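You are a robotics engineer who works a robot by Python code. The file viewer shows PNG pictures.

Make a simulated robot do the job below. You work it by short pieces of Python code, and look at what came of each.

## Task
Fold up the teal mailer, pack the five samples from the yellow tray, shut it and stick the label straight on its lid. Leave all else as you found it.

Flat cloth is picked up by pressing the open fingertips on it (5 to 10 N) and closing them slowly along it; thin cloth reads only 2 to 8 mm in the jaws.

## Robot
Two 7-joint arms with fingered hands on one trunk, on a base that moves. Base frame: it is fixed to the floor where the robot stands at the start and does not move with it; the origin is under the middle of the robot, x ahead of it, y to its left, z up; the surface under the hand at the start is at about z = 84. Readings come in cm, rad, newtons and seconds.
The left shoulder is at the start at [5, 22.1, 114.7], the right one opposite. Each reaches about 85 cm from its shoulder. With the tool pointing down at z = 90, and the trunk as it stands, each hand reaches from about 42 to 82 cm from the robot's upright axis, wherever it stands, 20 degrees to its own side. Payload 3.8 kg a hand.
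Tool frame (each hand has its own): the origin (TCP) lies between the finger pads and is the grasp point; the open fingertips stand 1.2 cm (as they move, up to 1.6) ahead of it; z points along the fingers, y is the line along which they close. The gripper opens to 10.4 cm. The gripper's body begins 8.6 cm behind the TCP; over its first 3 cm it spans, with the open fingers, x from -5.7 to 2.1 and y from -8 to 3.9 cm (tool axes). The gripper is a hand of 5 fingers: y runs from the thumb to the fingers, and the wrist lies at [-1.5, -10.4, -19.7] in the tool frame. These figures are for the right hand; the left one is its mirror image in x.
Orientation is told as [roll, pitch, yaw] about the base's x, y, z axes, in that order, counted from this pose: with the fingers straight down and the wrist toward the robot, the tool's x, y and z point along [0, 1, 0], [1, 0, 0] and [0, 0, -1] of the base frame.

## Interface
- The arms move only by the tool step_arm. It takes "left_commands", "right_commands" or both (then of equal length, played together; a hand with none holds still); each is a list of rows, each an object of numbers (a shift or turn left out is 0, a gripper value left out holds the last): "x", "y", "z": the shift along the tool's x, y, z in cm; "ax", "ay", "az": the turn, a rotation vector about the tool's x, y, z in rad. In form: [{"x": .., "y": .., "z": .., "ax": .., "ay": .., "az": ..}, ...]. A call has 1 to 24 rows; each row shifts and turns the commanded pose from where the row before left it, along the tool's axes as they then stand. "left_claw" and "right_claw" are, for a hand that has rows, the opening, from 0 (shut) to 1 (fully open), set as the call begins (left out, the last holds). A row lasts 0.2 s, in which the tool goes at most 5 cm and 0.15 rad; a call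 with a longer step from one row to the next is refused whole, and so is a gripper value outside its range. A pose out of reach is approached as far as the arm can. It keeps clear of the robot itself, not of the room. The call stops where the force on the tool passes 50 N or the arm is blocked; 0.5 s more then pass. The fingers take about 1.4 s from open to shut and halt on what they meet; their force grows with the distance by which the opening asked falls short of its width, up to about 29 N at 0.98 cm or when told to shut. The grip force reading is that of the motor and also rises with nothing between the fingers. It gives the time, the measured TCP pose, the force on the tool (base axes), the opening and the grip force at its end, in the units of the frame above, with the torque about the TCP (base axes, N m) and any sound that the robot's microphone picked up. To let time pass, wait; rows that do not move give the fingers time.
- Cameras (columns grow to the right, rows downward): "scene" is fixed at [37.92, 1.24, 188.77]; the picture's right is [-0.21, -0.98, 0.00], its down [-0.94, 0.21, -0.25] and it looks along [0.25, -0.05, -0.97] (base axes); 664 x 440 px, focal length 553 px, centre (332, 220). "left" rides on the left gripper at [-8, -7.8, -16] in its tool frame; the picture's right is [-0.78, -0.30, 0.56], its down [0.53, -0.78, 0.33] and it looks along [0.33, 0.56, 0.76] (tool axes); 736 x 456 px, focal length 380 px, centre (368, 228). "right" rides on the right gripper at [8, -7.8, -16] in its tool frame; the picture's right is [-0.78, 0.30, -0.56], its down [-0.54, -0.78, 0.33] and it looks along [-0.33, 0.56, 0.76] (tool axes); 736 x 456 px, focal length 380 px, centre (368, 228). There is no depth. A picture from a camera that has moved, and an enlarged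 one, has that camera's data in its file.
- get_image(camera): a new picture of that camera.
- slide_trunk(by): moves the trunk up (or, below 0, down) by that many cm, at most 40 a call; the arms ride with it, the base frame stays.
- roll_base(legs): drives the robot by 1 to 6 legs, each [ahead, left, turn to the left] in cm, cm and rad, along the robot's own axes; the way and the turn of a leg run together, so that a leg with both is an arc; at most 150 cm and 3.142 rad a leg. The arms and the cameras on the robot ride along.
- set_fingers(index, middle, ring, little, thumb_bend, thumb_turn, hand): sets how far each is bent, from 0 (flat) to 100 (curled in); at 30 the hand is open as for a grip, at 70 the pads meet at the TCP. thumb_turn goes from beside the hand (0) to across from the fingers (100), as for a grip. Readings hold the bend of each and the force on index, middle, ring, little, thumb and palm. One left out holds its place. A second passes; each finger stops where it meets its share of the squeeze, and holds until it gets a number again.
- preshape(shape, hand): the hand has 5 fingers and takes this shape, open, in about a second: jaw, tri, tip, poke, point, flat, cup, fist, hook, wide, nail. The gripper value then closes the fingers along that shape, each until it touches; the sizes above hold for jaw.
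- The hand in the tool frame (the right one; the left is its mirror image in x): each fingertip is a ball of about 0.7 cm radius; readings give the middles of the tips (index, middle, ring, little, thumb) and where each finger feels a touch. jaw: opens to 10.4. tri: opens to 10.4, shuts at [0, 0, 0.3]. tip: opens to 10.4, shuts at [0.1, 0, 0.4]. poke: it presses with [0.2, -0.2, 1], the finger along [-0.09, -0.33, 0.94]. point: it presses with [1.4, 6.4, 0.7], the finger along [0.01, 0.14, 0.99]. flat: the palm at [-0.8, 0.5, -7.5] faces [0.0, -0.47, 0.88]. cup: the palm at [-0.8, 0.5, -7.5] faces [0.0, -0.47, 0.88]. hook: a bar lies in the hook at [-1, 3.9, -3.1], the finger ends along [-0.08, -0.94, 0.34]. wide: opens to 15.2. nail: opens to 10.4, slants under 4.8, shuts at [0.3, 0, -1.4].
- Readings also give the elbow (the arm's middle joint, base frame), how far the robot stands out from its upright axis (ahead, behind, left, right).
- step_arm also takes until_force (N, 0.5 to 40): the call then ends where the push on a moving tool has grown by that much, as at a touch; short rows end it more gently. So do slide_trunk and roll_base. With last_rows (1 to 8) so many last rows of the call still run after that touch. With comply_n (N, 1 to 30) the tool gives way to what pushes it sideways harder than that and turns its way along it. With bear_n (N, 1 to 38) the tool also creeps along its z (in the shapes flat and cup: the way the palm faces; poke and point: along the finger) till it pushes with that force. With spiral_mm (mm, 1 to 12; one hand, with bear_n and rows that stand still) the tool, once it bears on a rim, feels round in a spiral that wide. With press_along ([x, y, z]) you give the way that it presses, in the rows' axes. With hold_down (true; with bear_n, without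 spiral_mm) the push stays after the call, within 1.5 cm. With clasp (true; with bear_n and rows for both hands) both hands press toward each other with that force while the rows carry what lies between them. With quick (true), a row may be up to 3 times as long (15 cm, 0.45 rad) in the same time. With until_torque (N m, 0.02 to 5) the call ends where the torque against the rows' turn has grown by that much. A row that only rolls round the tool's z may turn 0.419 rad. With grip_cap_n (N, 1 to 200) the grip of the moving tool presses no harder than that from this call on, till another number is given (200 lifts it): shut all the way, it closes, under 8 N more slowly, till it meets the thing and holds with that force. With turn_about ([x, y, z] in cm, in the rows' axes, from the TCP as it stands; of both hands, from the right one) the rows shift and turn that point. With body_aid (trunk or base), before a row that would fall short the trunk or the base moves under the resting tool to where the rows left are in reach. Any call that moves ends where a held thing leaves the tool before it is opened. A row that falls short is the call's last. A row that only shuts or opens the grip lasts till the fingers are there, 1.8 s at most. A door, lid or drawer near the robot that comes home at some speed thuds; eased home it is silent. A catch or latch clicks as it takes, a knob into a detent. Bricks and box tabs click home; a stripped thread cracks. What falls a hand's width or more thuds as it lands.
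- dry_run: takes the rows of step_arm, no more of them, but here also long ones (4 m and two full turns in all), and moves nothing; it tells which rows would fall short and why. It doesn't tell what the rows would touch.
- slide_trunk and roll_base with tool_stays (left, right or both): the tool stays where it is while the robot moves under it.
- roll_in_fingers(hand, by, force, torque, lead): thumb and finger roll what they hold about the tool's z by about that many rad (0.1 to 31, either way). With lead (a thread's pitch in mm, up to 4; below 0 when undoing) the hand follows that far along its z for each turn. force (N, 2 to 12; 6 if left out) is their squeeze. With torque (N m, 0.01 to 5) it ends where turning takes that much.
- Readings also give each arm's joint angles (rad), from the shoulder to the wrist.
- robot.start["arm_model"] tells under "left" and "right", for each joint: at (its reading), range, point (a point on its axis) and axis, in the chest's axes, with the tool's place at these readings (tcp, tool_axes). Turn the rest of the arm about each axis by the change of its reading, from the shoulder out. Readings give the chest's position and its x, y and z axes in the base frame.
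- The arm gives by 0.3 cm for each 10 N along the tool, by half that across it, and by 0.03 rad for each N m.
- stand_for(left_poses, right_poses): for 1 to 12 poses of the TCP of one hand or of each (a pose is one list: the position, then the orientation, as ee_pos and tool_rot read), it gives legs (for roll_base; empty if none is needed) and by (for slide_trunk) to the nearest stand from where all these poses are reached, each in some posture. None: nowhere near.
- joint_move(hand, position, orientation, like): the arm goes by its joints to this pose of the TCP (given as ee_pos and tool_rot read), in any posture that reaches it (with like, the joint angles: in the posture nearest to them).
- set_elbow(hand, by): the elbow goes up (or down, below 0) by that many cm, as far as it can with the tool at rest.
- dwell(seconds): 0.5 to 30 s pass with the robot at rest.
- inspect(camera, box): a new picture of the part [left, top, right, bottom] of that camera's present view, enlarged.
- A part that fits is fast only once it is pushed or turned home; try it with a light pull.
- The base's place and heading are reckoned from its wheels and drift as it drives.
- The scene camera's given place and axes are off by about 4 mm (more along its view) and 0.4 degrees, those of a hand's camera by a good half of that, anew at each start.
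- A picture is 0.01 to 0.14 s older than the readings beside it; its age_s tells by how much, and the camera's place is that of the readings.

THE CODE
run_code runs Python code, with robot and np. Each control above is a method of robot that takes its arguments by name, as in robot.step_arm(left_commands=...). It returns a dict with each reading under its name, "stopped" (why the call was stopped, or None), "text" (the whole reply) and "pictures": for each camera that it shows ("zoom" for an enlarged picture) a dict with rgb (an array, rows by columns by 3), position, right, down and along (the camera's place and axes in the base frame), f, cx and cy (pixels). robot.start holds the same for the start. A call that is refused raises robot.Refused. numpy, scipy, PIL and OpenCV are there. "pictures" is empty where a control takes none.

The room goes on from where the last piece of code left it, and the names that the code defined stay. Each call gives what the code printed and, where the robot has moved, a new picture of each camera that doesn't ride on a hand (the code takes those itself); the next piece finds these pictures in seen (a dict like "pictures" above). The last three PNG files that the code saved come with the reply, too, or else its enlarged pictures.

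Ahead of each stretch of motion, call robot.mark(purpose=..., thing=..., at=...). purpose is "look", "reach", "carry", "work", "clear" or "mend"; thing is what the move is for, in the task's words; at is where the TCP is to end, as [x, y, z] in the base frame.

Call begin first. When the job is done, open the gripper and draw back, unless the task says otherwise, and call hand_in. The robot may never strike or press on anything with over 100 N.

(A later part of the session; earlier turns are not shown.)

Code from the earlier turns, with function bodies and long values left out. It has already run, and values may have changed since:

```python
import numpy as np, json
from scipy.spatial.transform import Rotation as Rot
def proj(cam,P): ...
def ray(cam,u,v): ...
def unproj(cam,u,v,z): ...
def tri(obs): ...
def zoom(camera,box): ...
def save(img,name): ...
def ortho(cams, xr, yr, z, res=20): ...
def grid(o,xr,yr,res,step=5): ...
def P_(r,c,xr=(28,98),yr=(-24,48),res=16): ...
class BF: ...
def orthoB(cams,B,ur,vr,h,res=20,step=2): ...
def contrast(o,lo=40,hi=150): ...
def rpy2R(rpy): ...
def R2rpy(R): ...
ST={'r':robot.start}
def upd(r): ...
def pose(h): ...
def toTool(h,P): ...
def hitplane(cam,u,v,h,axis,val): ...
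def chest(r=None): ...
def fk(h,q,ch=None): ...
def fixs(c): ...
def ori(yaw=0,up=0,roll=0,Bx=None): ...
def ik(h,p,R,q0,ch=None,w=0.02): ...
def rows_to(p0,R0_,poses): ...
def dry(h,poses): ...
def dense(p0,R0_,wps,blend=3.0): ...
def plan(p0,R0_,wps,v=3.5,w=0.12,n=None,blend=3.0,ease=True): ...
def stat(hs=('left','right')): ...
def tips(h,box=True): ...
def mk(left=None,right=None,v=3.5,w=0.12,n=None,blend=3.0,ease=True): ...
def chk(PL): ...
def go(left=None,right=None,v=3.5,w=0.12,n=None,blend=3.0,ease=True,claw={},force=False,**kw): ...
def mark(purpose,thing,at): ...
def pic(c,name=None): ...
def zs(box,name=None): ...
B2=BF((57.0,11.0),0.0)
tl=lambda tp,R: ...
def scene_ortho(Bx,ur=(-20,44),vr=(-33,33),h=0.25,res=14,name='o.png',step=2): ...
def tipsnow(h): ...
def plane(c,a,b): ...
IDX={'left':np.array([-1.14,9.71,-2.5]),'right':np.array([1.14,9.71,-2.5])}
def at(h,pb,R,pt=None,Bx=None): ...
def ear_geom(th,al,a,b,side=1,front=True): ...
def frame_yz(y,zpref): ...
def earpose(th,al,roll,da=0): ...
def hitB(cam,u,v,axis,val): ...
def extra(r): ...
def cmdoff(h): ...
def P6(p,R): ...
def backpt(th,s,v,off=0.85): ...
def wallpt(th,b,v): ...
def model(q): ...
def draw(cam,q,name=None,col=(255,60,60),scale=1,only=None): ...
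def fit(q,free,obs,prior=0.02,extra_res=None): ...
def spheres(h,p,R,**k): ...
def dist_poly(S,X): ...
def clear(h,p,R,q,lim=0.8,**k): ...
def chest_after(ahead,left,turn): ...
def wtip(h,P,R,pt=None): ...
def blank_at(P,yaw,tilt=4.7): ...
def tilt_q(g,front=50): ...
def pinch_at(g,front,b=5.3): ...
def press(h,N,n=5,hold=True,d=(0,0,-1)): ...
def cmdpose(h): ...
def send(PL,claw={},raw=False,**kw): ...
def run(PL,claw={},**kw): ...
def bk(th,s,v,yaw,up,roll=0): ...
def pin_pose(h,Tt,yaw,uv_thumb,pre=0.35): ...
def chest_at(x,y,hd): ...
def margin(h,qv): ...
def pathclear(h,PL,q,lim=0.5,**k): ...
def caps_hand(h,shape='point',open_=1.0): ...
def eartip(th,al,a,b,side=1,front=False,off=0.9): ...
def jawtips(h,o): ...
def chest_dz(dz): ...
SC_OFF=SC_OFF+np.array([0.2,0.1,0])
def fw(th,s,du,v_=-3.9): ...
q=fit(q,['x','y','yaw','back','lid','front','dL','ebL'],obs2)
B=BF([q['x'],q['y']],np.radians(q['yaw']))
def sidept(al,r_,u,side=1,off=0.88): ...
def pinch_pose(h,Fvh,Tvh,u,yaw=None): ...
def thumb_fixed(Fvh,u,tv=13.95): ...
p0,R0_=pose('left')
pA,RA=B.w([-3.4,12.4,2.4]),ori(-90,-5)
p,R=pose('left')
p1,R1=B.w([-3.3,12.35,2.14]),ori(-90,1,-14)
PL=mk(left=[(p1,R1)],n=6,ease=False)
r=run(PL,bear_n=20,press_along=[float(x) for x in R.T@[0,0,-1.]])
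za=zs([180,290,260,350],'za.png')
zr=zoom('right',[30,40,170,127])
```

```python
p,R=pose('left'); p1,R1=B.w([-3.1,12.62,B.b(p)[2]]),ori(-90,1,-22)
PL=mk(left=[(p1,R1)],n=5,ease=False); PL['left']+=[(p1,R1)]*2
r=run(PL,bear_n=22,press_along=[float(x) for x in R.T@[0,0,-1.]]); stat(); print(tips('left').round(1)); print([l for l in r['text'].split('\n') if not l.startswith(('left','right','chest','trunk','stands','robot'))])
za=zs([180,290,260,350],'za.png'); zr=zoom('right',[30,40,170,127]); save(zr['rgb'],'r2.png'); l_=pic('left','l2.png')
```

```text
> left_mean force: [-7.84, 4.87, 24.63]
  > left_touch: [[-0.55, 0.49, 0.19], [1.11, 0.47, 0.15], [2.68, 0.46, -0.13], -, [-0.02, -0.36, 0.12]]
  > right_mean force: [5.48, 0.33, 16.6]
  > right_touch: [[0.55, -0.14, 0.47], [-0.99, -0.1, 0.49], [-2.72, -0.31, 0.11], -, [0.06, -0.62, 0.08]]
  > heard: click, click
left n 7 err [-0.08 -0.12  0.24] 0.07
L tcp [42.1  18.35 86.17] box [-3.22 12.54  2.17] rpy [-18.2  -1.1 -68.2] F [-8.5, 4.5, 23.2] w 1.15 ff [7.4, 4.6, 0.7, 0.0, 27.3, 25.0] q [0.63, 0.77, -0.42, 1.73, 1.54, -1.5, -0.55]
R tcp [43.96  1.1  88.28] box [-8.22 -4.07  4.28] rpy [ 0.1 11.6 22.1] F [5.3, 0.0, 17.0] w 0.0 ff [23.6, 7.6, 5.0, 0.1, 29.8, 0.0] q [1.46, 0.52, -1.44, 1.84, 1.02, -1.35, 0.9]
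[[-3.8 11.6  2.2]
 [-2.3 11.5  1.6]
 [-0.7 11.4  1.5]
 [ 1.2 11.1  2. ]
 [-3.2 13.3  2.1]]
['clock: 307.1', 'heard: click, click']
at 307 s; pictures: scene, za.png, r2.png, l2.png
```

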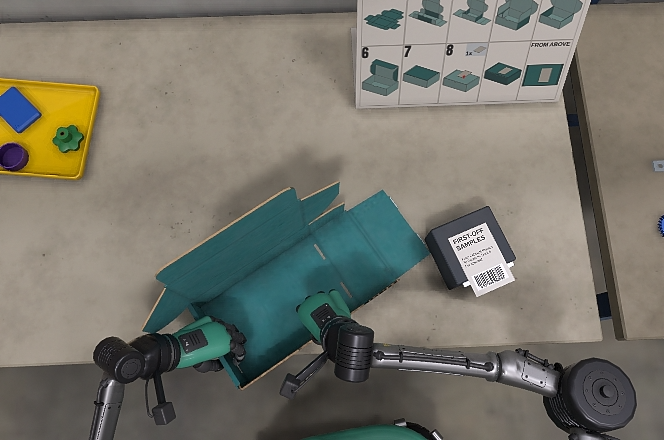

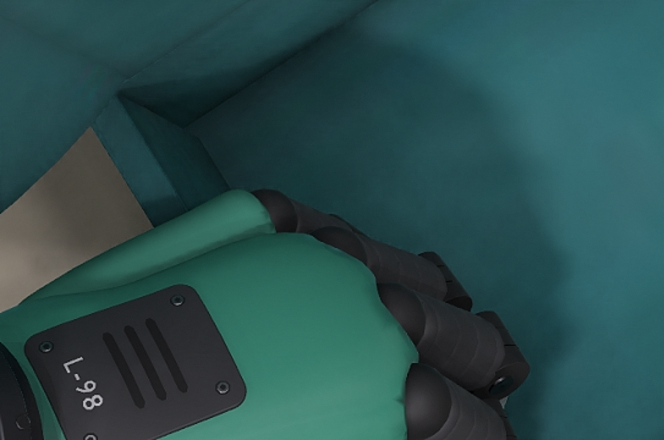

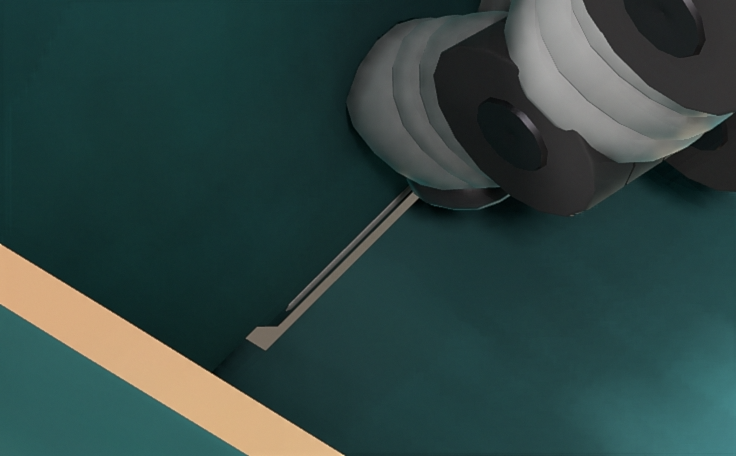

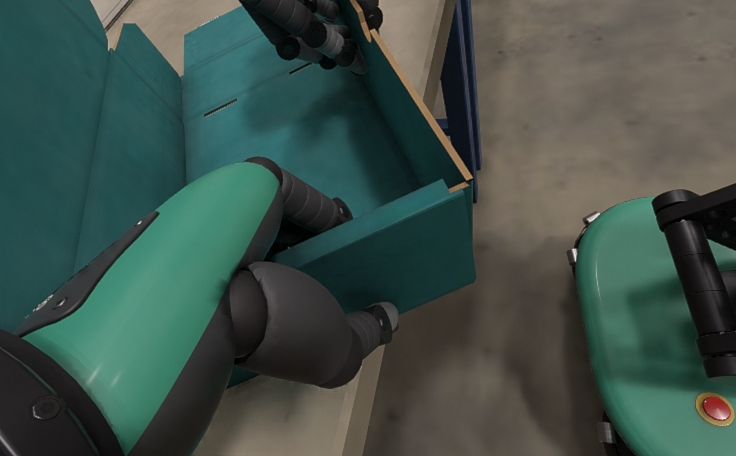

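```python
q.update(x=50.05,y=7.85,yaw=22.7,back=90,lid=0,front=86); B=BF([q['x'],q['y']],np.radians(q['yaw'])); stat()
x0,y0,h0=ST['r']['robot x, y, heading']
FTR,TTR=jawtips('right',0.75)
def rposes(Bx):
    P=[at('right',[-9.6,-17.6,3.2],ori(55,20,Bx=Bx),None,Bx),at('right',[-6.6,-8.3,3.2],ori(112,15,Bx=Bx),None,Bx),at('right',[9.8,-17.6,3.2],ori(124,22,Bx=Bx),None,Bx),at('right',[6.6,-8.3,3.2],ori(56,15,Bx=Bx),None,Bx)]
    P+=[at('right',pt,ori(90,up,Bx=Bx),FTR,Bx) for pt,up in (([-4.5,-33,-2.8],70),([-4,-13.9,7.5],73),([-3,-8.2,9.7],50))]
    P+=[(Bx.w([-3.3,-12.5,2.2]),ori(90,0,20,Bx=Bx))]
    return P
for yaw_t in (-34.5,):
  Bt=BF([50,12.3],np.radians(yaw_t))
  for cand in [(2,29,-9.5),(3,22,-9.5),(3,22,-20),(5,28,-20),(6,32,-28),(4,16,-15),(8,36,-34)]:
    ch=chest_at(cand[0],cand[1],np.radians(cand[2])); out=[]
    qv=np.array(ST['r']['left_joint angles'])
    for Bx in (B,BF([52,12.5],np.radians(-8)),Bt):
        qv,e=ik('left',Bx.w([-3.3,12.5,2.2]),ori(-90,0,-8,Bx=Bx),qv,ch); out.append(f"L{e:.1f}/{margin('left',qv):.2f}")
    qL=qv.round(2); qv=np.array([0.3,0.9,-0.3,2.0,1.2,-1.2,0.0])
    for p_,R_ in rposes(Bt):
        qv,e=ik('right',p_,R_,qv,ch); out.append(f"R{e:.1f}/{margin('right',qv):.2f}")
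    print(cand,' '.join(out),qL)
```

```text
L tcp [42.1  18.35 86.17] box [-3.28 12.75  2.17] rpy [-18.2  -1.1 -68.2] F [-8.5, 4.5, 23.2] w 1.15 ff [7.4, 4.6, 0.7, 0.0, 27.3, 25.0] q [0.63, 0.77, -0.42, 1.73, 1.54, -1.5, -0.55]
R tcp [43.96  1.1  88.28] box [-8.22 -3.88  4.28] rpy [ 0.1 11.6 22.1] F [5.3, 0.0, 17.0] w 0.0 ff [23.6, 7.6, 5.0, 0.1, 29.8, 0.0] q [1.46, 0.52, -1.44, 1.84, 1.02, -1.35, 0.9]
(2, 29, -9.5) L0.0/0.53 L0.0/0.52 L0.0/0.26 R2.9/0.03 R0.0/0.06 R0.0/0.03 R0.0/0.37 R0.0/0.10 R0.0/0.40 R0.0/0.50 R0.0/0.61 [ 1.22  0.21 -0.87  0.97  1.51 -1.75 -1.33]
(3, 22, -9.5) L0.0/0.37 L0.0/0.43 L0.0/0.19 R6.0/0.03 R0.0/0.11 R0.0/0.03 R0.0/0.24 R0.0/0.04 R0.0/0.32 R0.0/0.34 R0.0/0.17 [ 1.11  0.4  -0.78  1.19  1.53 -1.82 -1.32]
(3, 22, -20) L0.0/0.21 L0.0/0.47 L0.0/0.19 R4.6/0.03 R0.0/0.09 R4.3/0.03 R0.0/0.07 R0.0/0.41 R0.0/0.75 R0.0/0.47 R0.0/0.25 [ 0.91  0.65 -0.59  1.43  1.56 -1.81 -1.23]
(5, 28, -20) L0.0/0.26 L0.0/0.54 L0.0/0.27 R3.0/0.03 R0.0/0.18 R0.0/0.05 R18.4/0.03 R0.0/0.14 R0.0/0.40 R0.0/0.51 R0.0/0.49 [ 0.96  0.56 -0.69  1.45  1.55 -1.73 -1.12]
(6, 32, -28) L0.0/0.21 L0.0/0.55 L0.0/0.31 R0.2/0.03 R0.0/0.36 R3.0/0.12 R15.7/0.03 R0.0/0.03 R0.0/0.06 R0.0/0.36 R0.0/0.64 [ 0.84  0.64 -0.57  1.58  1.53 -1.7  -1.02]
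(4, 16, -15) L0.0/0.18 L0.0/0.41 L0.0/0.13 R7.3/0.03 R0.0/0.09 R1.1/0.03 R0.0/0.04 R0.0/0.56 R0.0/0.59 R0.0/0.31 R0.0/0.08 [ 0.89  0.65 -0.56  1.44  1.56 -1.88 -1.3 ]
(8, 36, -34) L0.0/0.18 L0.0/0.45 L0.0/0.34 R0.0/0.15 R0.0/0.34 R5.2/0.14 R13.8/0.03 R2.1/0.03 R0.0/0.03 R0.0/0.35 R0.0/0.59 [ 0.73  0.67 -0.48  1.69  1.49 -1.67 -0.91]
at 307 s; pictures: none, as the robot has not moved
```

```python
def right_keys(Bx):
    def ek(th,al,a,b,yw,up,front): return at('right',eartip(th,al,a,b,side=-1,front=front),ori(yw,up,Bx=Bx),None,Bx)
    F=[ek(86,al,a,b,yw,up,True) for al,a,b,yw,up in ((-12,6.0,3.2,74,12),(25,5.8,3.0,80,14),(58,5.4,2.8,90,15),(90,5.2,2.6,100,15),(120,5.0,2.6,110,15),(145,4.7,2.6,118,15),(166,4.6,2.6,122,15))]
    F2=[ek(86,al,a,b,yw,up,True) for al,a,b,yw,up in ((135,4.8,2.6,116,15),(105,5.1,2.8,110,17),(78,5.4,3.0,108,20))]
    Mid=[at('right',[2,-22.5,4],ori(110,20,Bx=Bx),None,Bx),at('right',[10.2,-22.5,3.8],ori(114,20,Bx=Bx),None,Bx)]
    Bk=[ek(88,al,a,b,yw,up,False) for al,a,b,yw,up in ((-10,5.4,3.2,116,20),(25,5.3,3.0,110,20),(55,5.2,2.7,100,18),(85,5.2,2.5,84,15),(112,5.0,2.5,68,15),(140,4.7,2.5,58,15),(166,4.6,2.5,57,15))]
    B2_=[ek(88,al,a,b,yw,up,False) for al,a,b,yw,up in ((138,4.7,2.5,62,16),(108,5.0,2.6,72,20),(76,5.4,2.9,80,28))]
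    Out=[at('right',[-1,-25,7],ori(84,46,Bx=Bx),None,Bx),at('right',[-4,-33.5,3.5],ori(86,60,Bx=Bx),None,Bx),at('right',[-4.5,-34,-2.6],ori(86,68,Bx=Bx),FTR,Bx)]
    Fl=[at('right',pt,ori(90,up,Bx=Bx),FTR,Bx) for pt,up in (([-4.5,-22,-1.6],73),([-4,-13.9,7.5],73),([-3.5,-11.4,12.7],74),([-3,-8.2,9.7],50))]+[(Bx.w([-3.3,-11.6,2.3]),ori(90,-5,0,Bx=Bx)),(Bx.w([-3.3,-12.5,2.2]),ori(90,0,22,Bx=Bx))]
    return dict(F=F,F2=F2,Mid=Mid,Bk=Bk,B2=B2_,Out=Out,Fl=Fl)
Bt=BF([50,12.3],np.radians(-34.5)); RK=right_keys(Bt)
for cand in [(-1,29,-9.5),(-1,33,-12),(1,33,-9.5),(0,26,-5),(0,36,-17)]:
    ch=chest_at(cand[0],cand[1],np.radians(cand[2])); out=[]
    qv=np.array(ST['r']['left_joint angles'])
    for Bx in (B,BF([52,12.5],np.radians(-8)),Bt):
        qv,e=ik('left',Bx.w([-3.3,12.5,2.2]),ori(-90,0,-8,Bx=Bx),qv,ch); out.append(f"L{e:.1f}/{margin('left',qv):.2f}")
    qv=np.array([0.3,0.9,-0.2,2.1,1.5,-1.2,-0.5])
    for k_,PS in RK.items():
        es=[];ms=[]
        for p_,R_ in PS:
            qv,e=ik('right',p_,R_,qv,ch); es.append(e); ms.append(margin('right',qv))
        out.append(f"{k_} {max(es):.1f}/{min(ms):.2f}")
    print(cand,' '.join(out))
```

```text
(-1, 29, -9.5) L0.0/0.64 L0.0/0.49 L0.0/0.25 F 0.0/0.07 F2 0.0/0.32 Mid 0.0/0.07 Bk 0.0/0.12 B2 0.0/0.46 Out 0.0/0.03 Fl 0.0/0.12
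(-1, 33, -12) L0.0/0.69 L0.0/0.54 L0.0/0.29 F 0.0/0.20 F2 0.0/0.26 Mid 1.9/0.12 Bk 15.9/0.03 B2 15.0/0.03 Out 9.6/0.03 Fl 14.1/0.03
(1, 33, -9.5) L0.0/0.66 L0.0/0.54 L0.0/0.29 F 0.0/0.14 F2 0.0/0.26 Mid 0.5/0.07 Bk 17.4/0.03 B2 16.5/0.03 Out 11.4/0.03 Fl 15.9/0.03
(0, 26, -5) L0.0/0.61 L0.0/0.48 L0.0/0.23 F 1.6/0.03 F2 0.0/0.06 Mid 0.0/0.03 Bk 0.0/0.07 B2 0.0/0.33 Out 0.0/0.03 Fl 0.0/0.10
(0, 36, -17) L0.0/0.65 L0.0/0.58 L0.0/0.32 F 0.0/0.17 F2 0.0/0.21 Mid 3.8/0.07 Bk 14.2/0.03 B2 13.3/0.03 Out 7.3/0.03 Fl 12.7/0.03
at 307 s; pictures: none, as the robot has not moved
```

```python
pR,RR=pose('right'); pL,RL=pose('left')
tR=np.array([36.5,-8.5,96.0]); RtR=ori(40,10,Bx=B2)
PL=mk(left=[(B.w([-3.3,12.55,2.15]),ori(-90.5,0,-9))],right=[(pR+[0,0,6.2],ori(0,-4)),(tR,RtR)],v=3,blend=3)
PL={'left':[PL['left'][0]]*2+PL['left'],'right':[(pR,RR)]*2+PL['right']}
print(chk(PL))
mark('clear','front wall of the teal mailer',tR)
r=send(PL,claw={'right':0.4}); stat()
z1=zs([100,120,460,440]); draw(z1,q,'o.png',scale=2); r_=pic('right'); draw(r_,q,'r2.png')
```

```text
True
  > left_touch: [[-0.44, 0.71, 0.18], [1.06, 0.66, 0.19], [2.76, 0.59, -0.01], -, [-0.06, -0.3, 0.12]]
left n 9 err [ 0.1  -0.01 -0.08] 0.016
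right n 9 err [ 0.23 -0.12 -0.34] 0.014
L tcp [42.26 18.14 86.07] box [-3.22 12.5   2.07] rpy [ -9.7   0.6 -67.9] F [-1.9, 6.4, 7.5] w 1.15 ff [11.5, 6.0, 2.6, 0.0, 27.4, 0.0] q [0.59, 0.82, -0.42, 1.87, 1.43, -1.43, -0.52]
R tcp [36.73 -8.62 95.66] box [-18.64 -10.05  11.66] rpy [-0.3 -9.3 39.9] F [-0.7, 0.4, 0.3] w 4.07 ff [0.0, 0.0, 0.0, 0.0, 0.0, 0.0] q [1.38, 1.25, -1.29, 2.45, 1.07, -0.92, 0.58]
at 310 s; pictures: scene, o.png, r2.png
```

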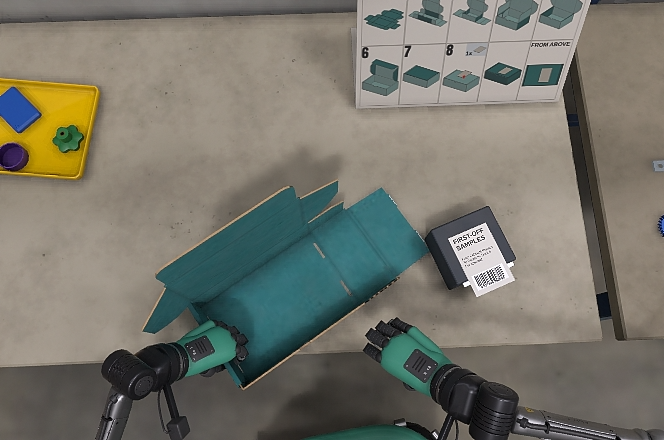

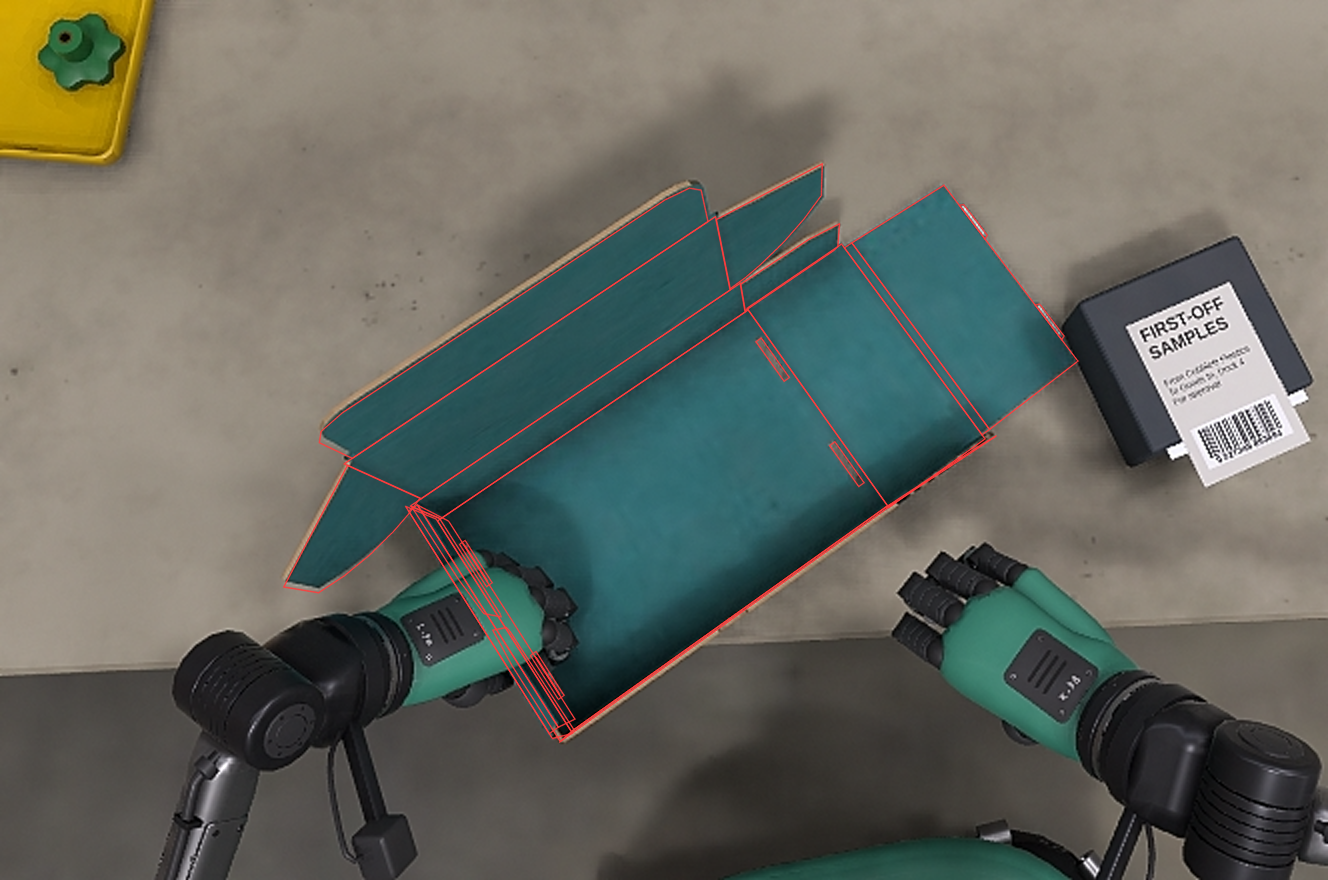

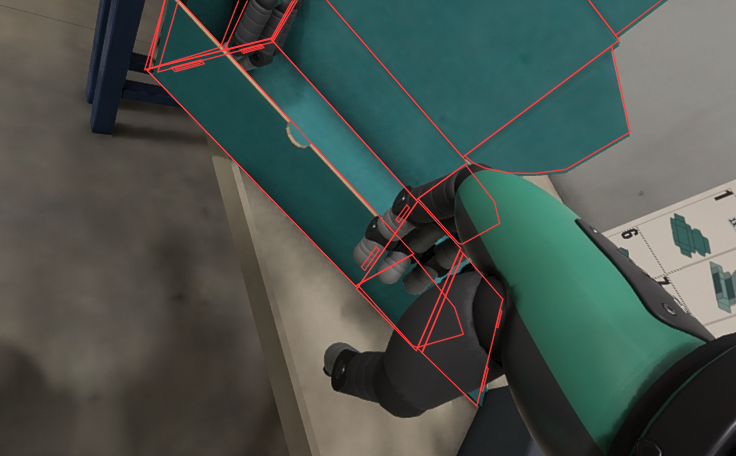

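```python
mark('carry','teal mailer',pose('left')[0])
r=upd(robot.roll_base(legs=[[0.2,27.6,-0.127]],tool_stays='both')); extra(r); print(r['stopped'],r['robot x, y, heading']); stat()
z1=zs([100,120,460,440]); draw(z1,q,'o.png',scale=2); r_=pic('right'); draw(r_,q,'r2.png'); l_=pic('left'); draw(l_,q,'l2.png')
```

```text
> left_touch: [[-0.47, 0.59, 0.14], [1.08, 0.56, 0.19], [2.78, 0.59, -0.06], -, [-0.02, -0.3, 0.1]]
None [-0.97, 29.18, -0.167]
L tcp [42.12 17.98 85.99] box [-3.41 12.41  1.99] rpy [ -9.7   0.6 -67.9] F [-1.3, 6.3, 5.4] w 1.15 ff [9.9, 6.6, 3.1, 0.0, 26.1, 0.1] q [0.78, 0.36, -0.78, 1.87, 0.94, -1.39, 0.02]
R tcp [36.64 -8.83 95.57] box [-18.81 -10.21  11.57] rpy [-0.3 -9.2 39.9] F [-0.1, 0.4, 0.0] w 4.07 ff [0.1, 0.0, 0.0, 0.0, 0.0, 0.0] q [1.4, 1.73, -1.32, 2.08, 2.09, -0.82, -0.73]
at 316 s; pictures: scene, o.png, r2.png, l2.png
```

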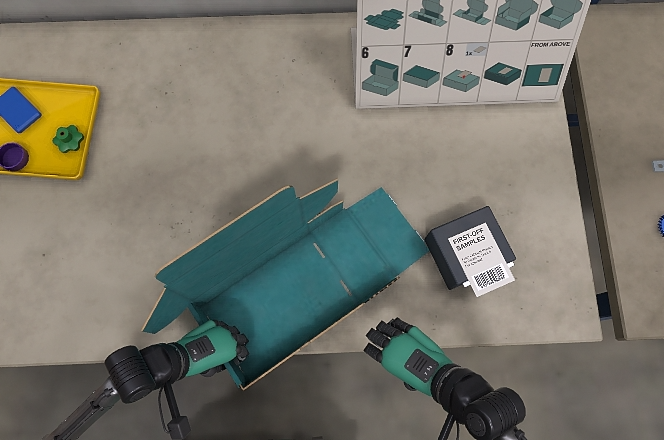

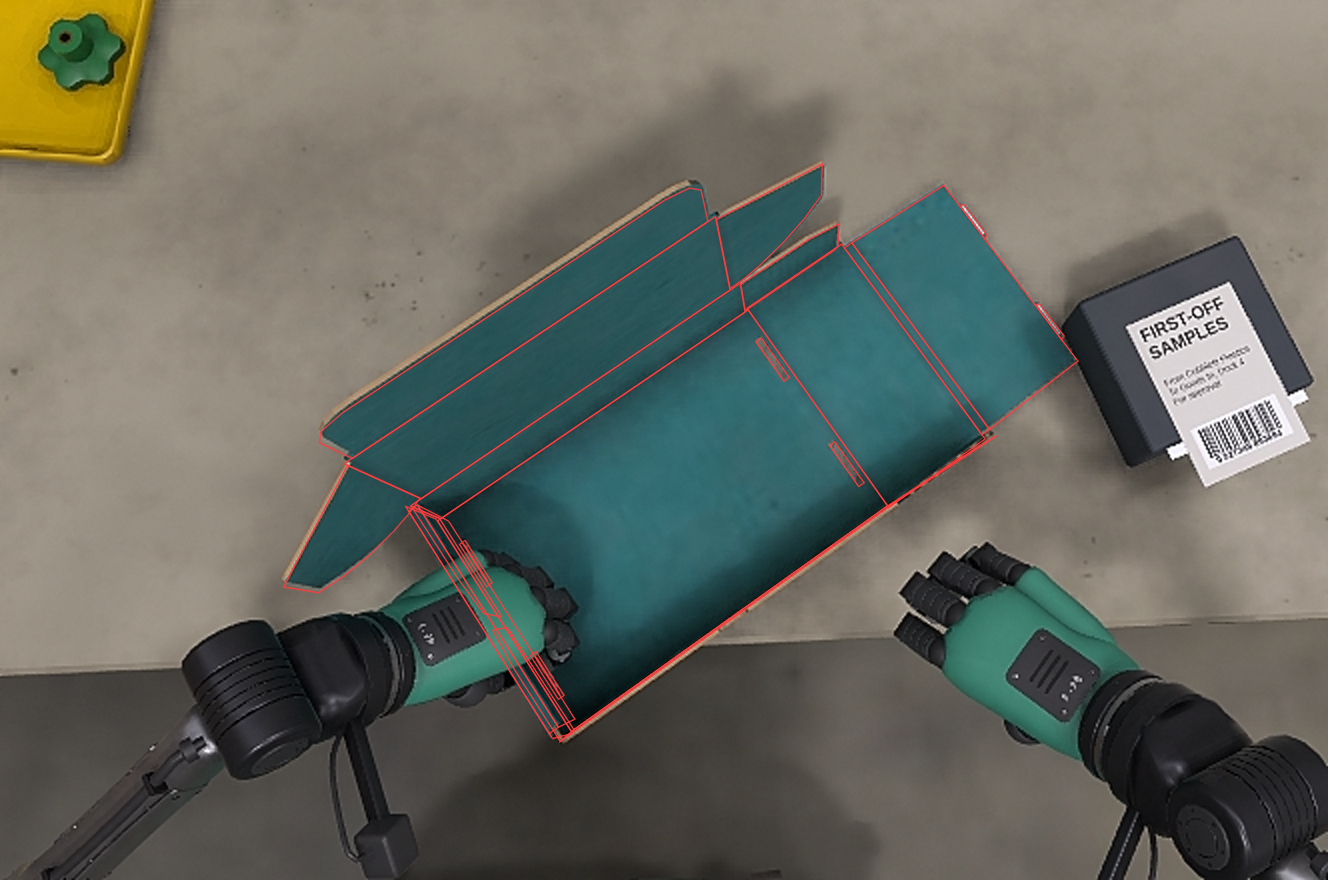

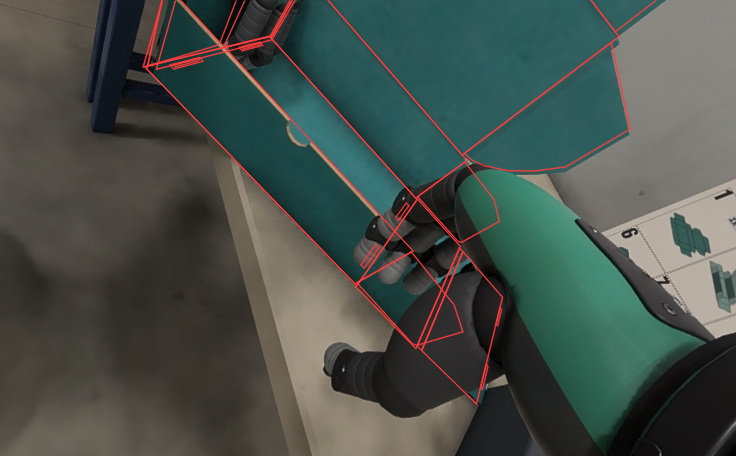

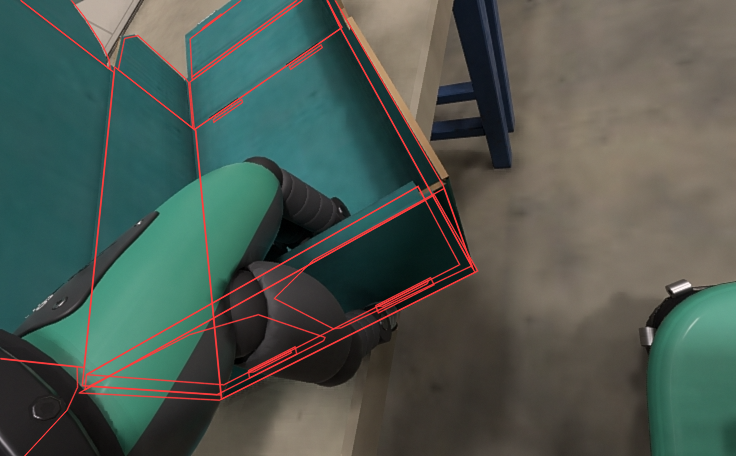

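```python
SC_OFF=SC_OFF+np.array([-0.1,-0.15,0]); q.update(x=q['x']-0.1,y=q['y']-0.15); B=BF([q['x'],q['y']],np.radians(q['yaw']))
pL,RL=pose('left'); pb=B.b(pL); Rb=B.R.T@RL; print(pb)
def held(x,y,yw,dz=0.0):
    Bx=BF([x,y],np.radians(yw)); return Bx.w(pb+[0,0,dz]),Bx.R@Rb
W=[held(51.0,11,16,0.4),held(52,13,-4,0.4),held(51.2,12.8,-21,0.4),held(50,12.3,-35,0.2)]
mark('carry','teal mailer',W[-1][0])
r=go(left=W,v=1.6,w=0.07,blend=3); stat(['left'])
qq=dict(q,x=50,y=12.3,yaw=-35)
z1=zs([130,140,490,440]); draw(z1,qq,'o.png',scale=2); r_=pic('right'); draw(r_,qq,'r2.png'); l_=pic('left'); draw(l_,qq,'l2.png')
```

```text
[-3.25635913 12.50533587  1.99      ]
  > left_touch: [[-0.79, 0.89, 0.36], [1.0, 0.61, 0.19], [2.6, 0.28, -0.17], -, [-0.12, -0.15, 0.08]]
left n 17 err [-0.08  0.04  0.28] 0.004
L tcp [54.43 24.45 86.47] box [10.6  13.72  2.47] rpy [  -9.7    0.7 -125.4] F [-0.7, 0.1, -1.2] w 1.02 ff [14.6, 7.4, 1.3, 0.0, 23.4, 0.1] q [1.33, 0.1, -0.88, 0.68, 1.48, -1.78, -1.45]
at 320 s; pictures: scene, o.png, r2.png, l2.png
```

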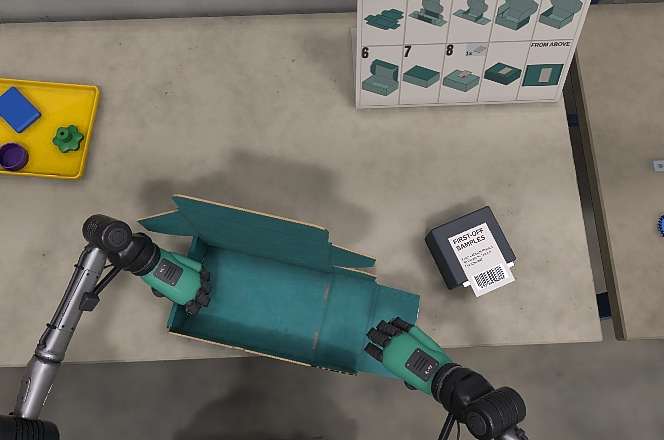

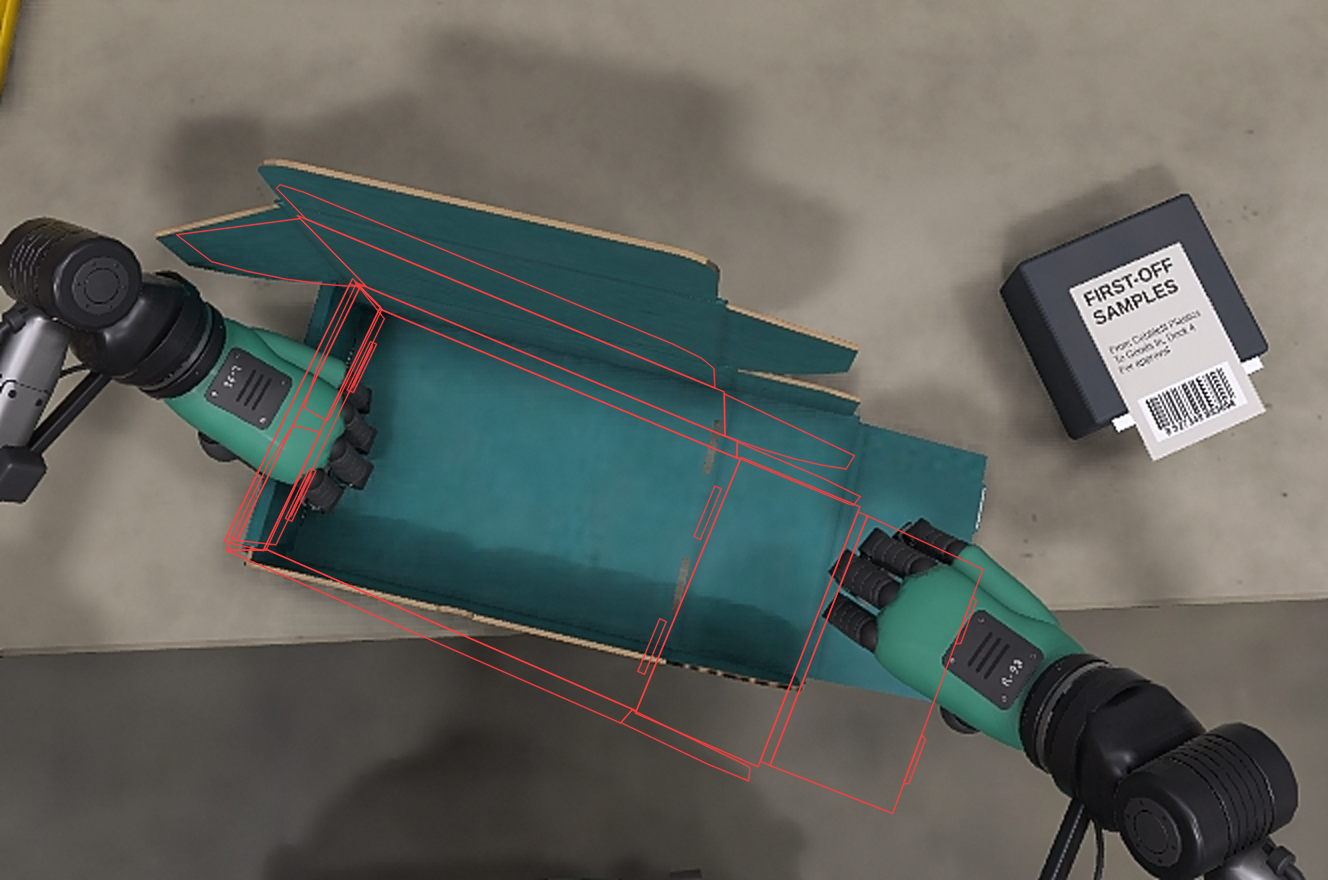

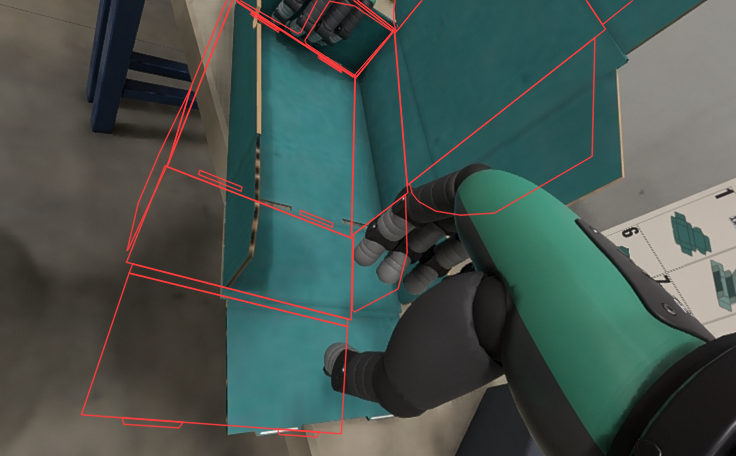

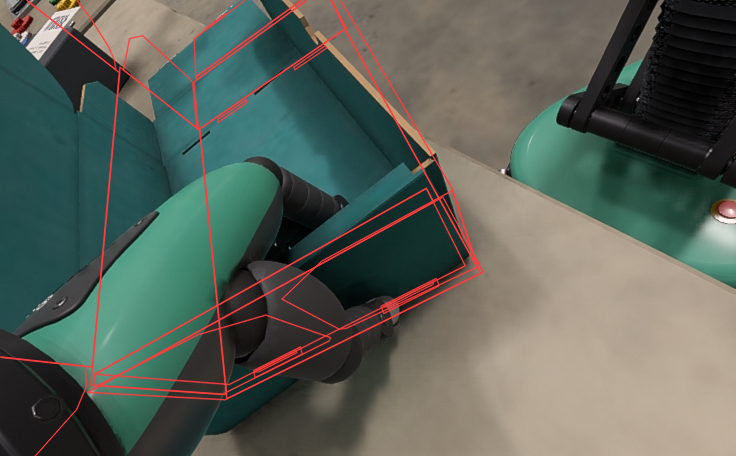

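```python
obs=[(z1,'inR',2,493,228),(z1,'front',1,122.5,281),(z1,'efR',3,399,344),(z1,'ebR',3,429.5,201),(z1,'dR',6,428.5,175),(z1,'dL',6,78.5,117),(z1,'lid',2,362,150),(r_,'inR',1,228,434),(r_,'dR',5,622,177)]
q=fit(dict(q,x=52,y=12,yaw=-25),['x','y','yaw','back','front','dL'],obs); B=BF([q['x'],q['y']],np.radians(q['yaw']))
def edge_u(v_):
    a,b=B.b([43.3,19.05,84]),B.b([43.3+0.167*10,29.05,84]); return a[0]+(v_-a[1])*(b[0]-a[0])/(b[1]-a[1])
print([round(edge_u(v_),1) for v_ in (12.85,-12.85,-16.7,-21)])
pL,RL=pose('left'); Q=Rot.from_euler('z',-np.radians(7.5)).as_matrix(); p1,R1=pL+[-0.9,0.1,-0.2],Q@RL
PL=mk(left=[(p1,R1)],v=0.5,w=0.035); ok=chk(PL)
if ok:
    r=send(PL); stat(['left'])
    mark('work','hold the teal mailer down by its left wall',p1)
    r=press('left',25,n=6); stat(['left'])
    qq=dict(q,x=50,y=12.3,yaw=-33)
    z1=zs([130,140,490,440]); draw(z1,qq,'o.png',scale=2); r_=pic('right'); draw(r_,qq,'r2.png'); l_=pic('left'); draw(l_,qq,'l2.png')
```

```text
{'x': 52.27, 'y': 11.22, 'yaw': -25.46, 'back': 89.38, 'front': 82.44, 'dL': 24.22} res cm [0.41 0.2  0.31 0.49 0.63 0.16 0.33 0.19 6.48]
[np.float64(-14.2), np.float64(-6.9), np.float64(-5.8), np.float64(-4.5)]
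  > left_touch: [[-0.5, 0.82, 0.32], [0.97, 0.6, 0.27], [2.64, 0.35, 0.04], -, [0.09, -0.2, 0.04]]
left n 5 err [-0.07  0.03  0.01] 0.008
L tcp [53.46 24.58 86.28] box [-4.67 12.58  2.28] rpy [ -10.     0.5 -133.2] F [-0.5, 0.0, -0.3] w 1.04 ff [14.2, 8.3, 1.6, 0.1, 23.9, 0.0] q [1.35, 0.07, -0.9, 0.65, 1.48, -1.84, -1.56]
  > left_mean force: [2.14, 3.13, 16.86]
  > left_touch: [[-0.59, 0.87, 0.22], [0.99, 0.57, 0.21], [2.67, 0.35, -0.06], -, [-0.15, -0.18, 0.16]]
  > right_mean force: [-0.1, -0.29, -0.11]
left n 6 err [-0.01 -0.04 -0.23] 0.008
L tcp [53.45 24.54 86.05] box [-4.66 12.54  2.05] rpy [  -9.6    0.3 -133.3] F [5.1, 3.6, 23.1] w 1.11 ff [14.0, 7.0, 1.2, 0.0, 28.5, 0.0] q [1.35, 0.05, -0.9, 0.61, 1.47, -1.83, -1.59]
at 324 s; pictures: scene, o.png, r2.png, l2.png
```

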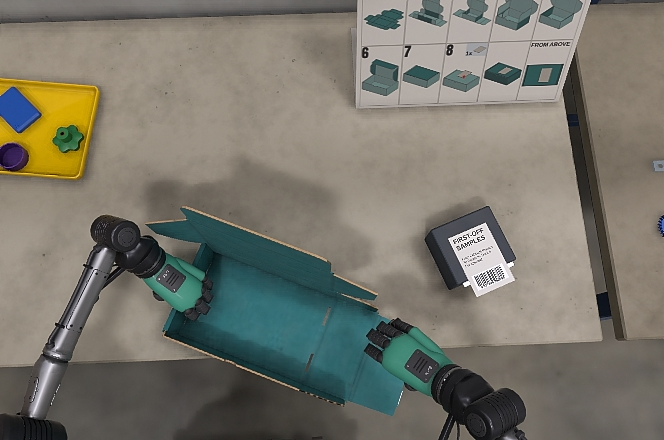

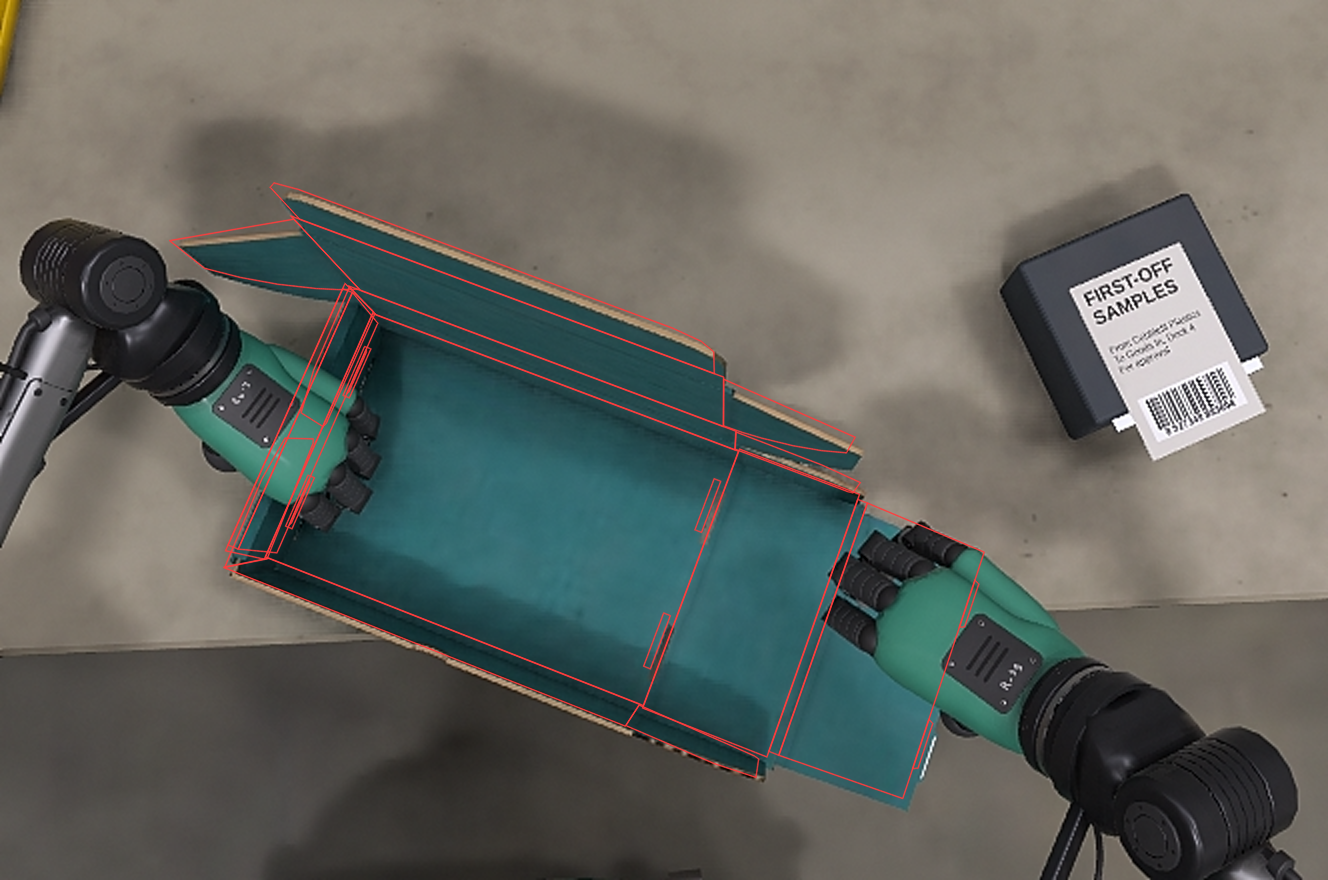

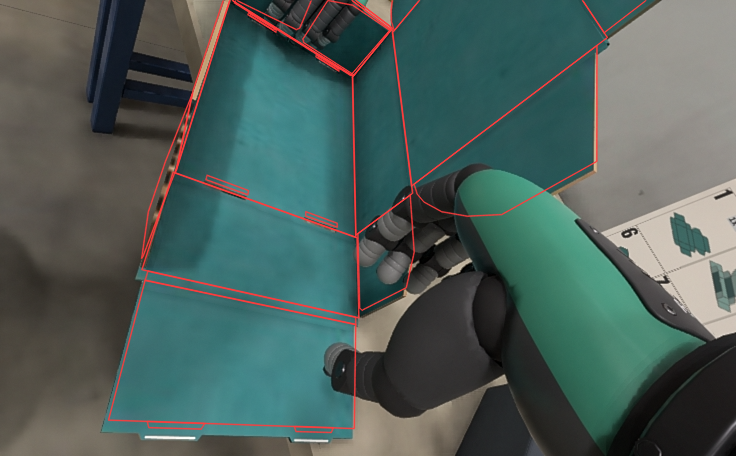

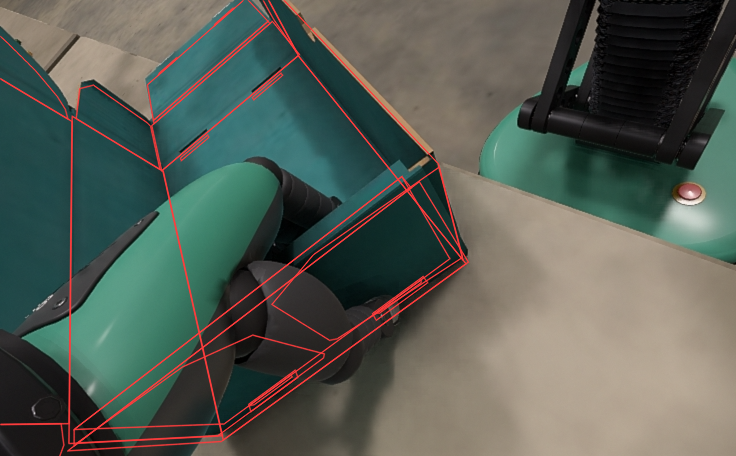

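```python
obs=[(z1,'inR',1,454,404.5),(z1,'front',1,115,286.5),(z1,'efR',3,382.5,389),(z1,'ebR',3,430,245),(z1,'dR',6,431,227),(z1,'dL',6,88.5,122.5),(z1,'lid',2,365,195),(r_,'inR',1,101,432),(r_,'inR',2,352,439),(r_,'dR',6,597,166),(l_,'inR',2,146,79),(l_,'ebR',4,92,80)]
obs=[o for o in obs if not (o[0] is r_ and o[1]=='dR') and not (o[0] is l_ and o[1]=='ebR')]
q=fit(dict(q,x=49.7,y=12,yaw=-33),['x','y','yaw','back','front','dL'],obs); B=BF([q['x'],q['y']],np.radians(q['yaw']))
print([round(edge_u(v_),1) for v_ in (12.85,-12.85,-16.7,-21)]); stat()
def ek(th,al,a,b,yw,up,front): return at('right',eartip(th,al,a,b,side=-1,front=front),ori(yw,up))
tf,tb=q['front'],q['back']
KF1=[(-14,6.0,3.2,74,12),(25,5.8,3.0,80,14),(58,5.4,2.8,90,15),(90,5.2,2.6,100,15),(120,5.0,2.6,108,15),(145,4.7,2.6,114,15),(167,4.6,2.6,118,15)]
KF2=[(135,4.8,2.6,112,15),(105,5.1,2.8,107,17),(76,5.4,3.0,104,20)]
KB1=[(-12,5.9,3.2,104,18),(25,5.5,3.0,102,18),(55,5.2,2.7,96,18),(85,5.2,2.5,84,15),(112,5.0,2.5,68,15),(140,4.7,2.5,58,15),(167,4.6,2.5,57,15)]
WF1=[ek(tf,*k,True) for k in KF1]; WF2=[ek(tf,*k,True) for k in KF2]; WB1=[ek(tb,*k,False) for k in KB1]
WMid=[at('right',[3,-22.6,4],ori(104,18)),at('right',[10.6,-22.6,3.8],ori(104,18))]
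Pre=[at('right',[-11.5,-20,9],ori(73,10))]
QS=[dict(q)]+[dict(q,efR=max(k[0],0)) for k in KF1]+[dict(q,efR=max(k[0],88)) for k in KF2]+[dict(q,efR=88)]*2+[dict(q,efR=88,ebR=max(k[0],0)) for k in KB1]
qv=ST['r']['right_joint angles']
for qq,(p_,R_) in zip(QS,Pre+WF1+WF2+WMid+WB1):
    qv,e=ik('right',p_,R_,qv); print(qq['efR'],qq['ebR'],B.b(p_+R_@IDX['right']).round(1),clear('right',p_,R_,qq,0.6,shape='point2'),round(e,2),round(margin('right',qv),2),round(qv[3],2))
```

```text
{'x': 49.46, 'y': 12.0, 'yaw': -32.94, 'back': 90.14, 'front': 84.5, 'dL': 20.0} res cm [0.19 0.13 0.22 0.42 0.16 0.12 0.11 0.12 0.19 0.37]
[np.float64(-13.5), np.float64(-2.3), np.float64(-0.6), np.float64(1.2)]
L tcp [53.45 24.54 86.05] box [-3.48 12.69  2.05] rpy [  -9.6    0.3 -133.3] F [5.1, 3.6, 23.1] w 1.11 ff [14.0, 7.0, 1.2, 0.0, 28.5, 0.0] q [1.35, 0.05, -0.9, 0.61, 1.47, -1.83, -1.59]
R tcp [36.6  -8.96 95.63] box [  0.6  -24.58  11.63] rpy [-0.3 -9.3 39.9] F [-0.6, -0.4, 0.1] w 4.07 ff [0.0, 0.0, 0.1, 0.0, 0.1, 0.0] q [1.4, 1.73, -1.32, 2.07, 2.09, -0.82, -0.73]
-2.2716405218146463 0 [-11.5 -20.    9. ] {} 0.41 0.03 2.48
0 0 [-11.  -18.2   3.2] {} 0.0 0.09 2.42
25 0 [ -7.1 -18.2   3.3] {'index-efR': 0.0} 0.0 0.2 2.21
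58 0 [ -4.6 -16.2   3.4] {'index-efR': 0.0} 0.0 0.1 2.0
90 0 [ -3.5 -13.5   3.3] {'index-efR': 0.0} 0.0 0.18 1.83
120 0 [ -3.9 -10.9   3.2] {'index-efR': 0.0} 0.0 0.18 1.73
145 0 [-5.2 -9.3  3.1] {'index-efR': 0.0} 0.0 0.15 1.69
167 0 [-6.7 -8.3  3. ] {'index-efR': 0.0} 0.0 0.15 1.7
135 0 [-4.6 -9.8  3.2] {'index-efR': 0.0} 0.0 0.16 1.7
105 0 [ -3.5 -12.1   3.5] {'index-efR': 0.0} 0.0 0.16 1.71
88 0 [ -3.7 -14.8   3.7] {} 0.0 0.14 1.74
88 0 [  3.  -22.6   4. ] {} 0.0 0.07 1.37
88 0 [ 10.6 -22.6   3.8] {} 0.0 0.03 0.83
88 0 [ 10.5 -18.2   3.4] {} 0.0 0.03 0.91
88 25 [  6.9 -18.    3.2] {'index-ebR': 0.0} 0.0 0.09 1.22
88 55 [  4.6 -16.3   2.9] {'index-ebR': 0.0} 0.0 0.15 1.47
88 85 [  3.3 -13.9   2.7] {'index-ebR': 0.0} 0.0 0.39 1.77
88 112 [  3.4 -11.6   2.7] {'index-ebR': 0.0} 0.0 0.45 2.01
88 140 [ 4.7 -9.6  2.7] {'index-ebR': 0.0} 0.0 0.42 2.1
88 167 [ 6.5 -8.3  2.7] {'fist-back': 0.5, 'index-ebR': 0.0, 'fist-ebR': 0.5} 0.0 0.48 2.04
at 324 s; pictures: none, as the robot has not moved
```

```python
mark('reach','front-right ear of the teal mailer',WF1[0][0])
r=upd(robot.preshape(shape='point',hand='right')); extra(r); print(r['right_fingertips'],r['right_bend'])
Pre=[at('right',[-11.3,-23,6],ori(76,10))]
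PL=mk(right=Pre+WF1,v=2.6,blend=2); ok=chk(PL); print(len(PL['right']),ok)
if ok:
    mark('work','front-right ear of the teal mailer',WF1[-1][0])
    r=send(PL); stat(); print(tips('right').round(1))
    qq=dict(q,efR=165)
    z1=zs([130,140,490,440]); draw(z1,qq,'o.png',scale=2); r_=pic('right'); draw(r_,qq,'r2.png'); l_=pic('left'); draw(l_,qq,'l2.png')
```

```text
> left_touch: [[-0.55, 0.96, 0.21], [0.95, 0.62, 0.15], [2.66, 0.36, -0.11], -, [-0.15, -0.1, 0.13]]
[[1.38, 6.61, -0.11], [-0.96, -0.77, -5.63], [-2.49, -0.97, -5.65], [-3.82, -0.95, -6.19], [1.81, 3.2, -2.64]] [26.0, 99.0, 96.0, 96.0, 100.0, 62.0]
16 True
  > left_touch: [[-0.56, 0.87, 0.21], [0.98, 0.58, 0.24], [2.72, 0.33, -0.18], -, [-0.05, -0.18, 0.07]]
  > right_touch: [[1.74, 6.9, 0.47], -, -, -, -]
right n 16 err [ 0.08 -0.05  0.02] 0.003
L tcp [53.44 24.52 86.01] box [-3.47 12.67  2.01] rpy [  -9.6    0.3 -133.2] F [4.5, 4.4, 25.2] w 1.13 ff [14.1, 6.9, 1.5, 0.1, 29.0, 0.0] q [1.35, 0.05, -0.9, 0.6, 1.47, -1.83, -1.6]
R tcp [39.75  2.76 85.54] box [ -3.13 -13.04   1.54] rpy [ -0.1 -15.   85. ] F [0.8, -1.1, 0.2] w 9.6 ff [2.0, 0.0, 0.0, 0.0, 0.0, 0.0] q [1.48, 1.19, -1.64, 1.7, 2.4, -1.05, -1.52]
[[ -7.1  -8.3   3.2]
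 [ -1.3 -14.5   6.9]
 [  0.3 -14.1   7.3]
 [  1.4 -13.7   7.7]
 [ -5.8 -11.9   4.9]]
at 329 s; pictures: scene, o.png, r2.png, l2.png
```

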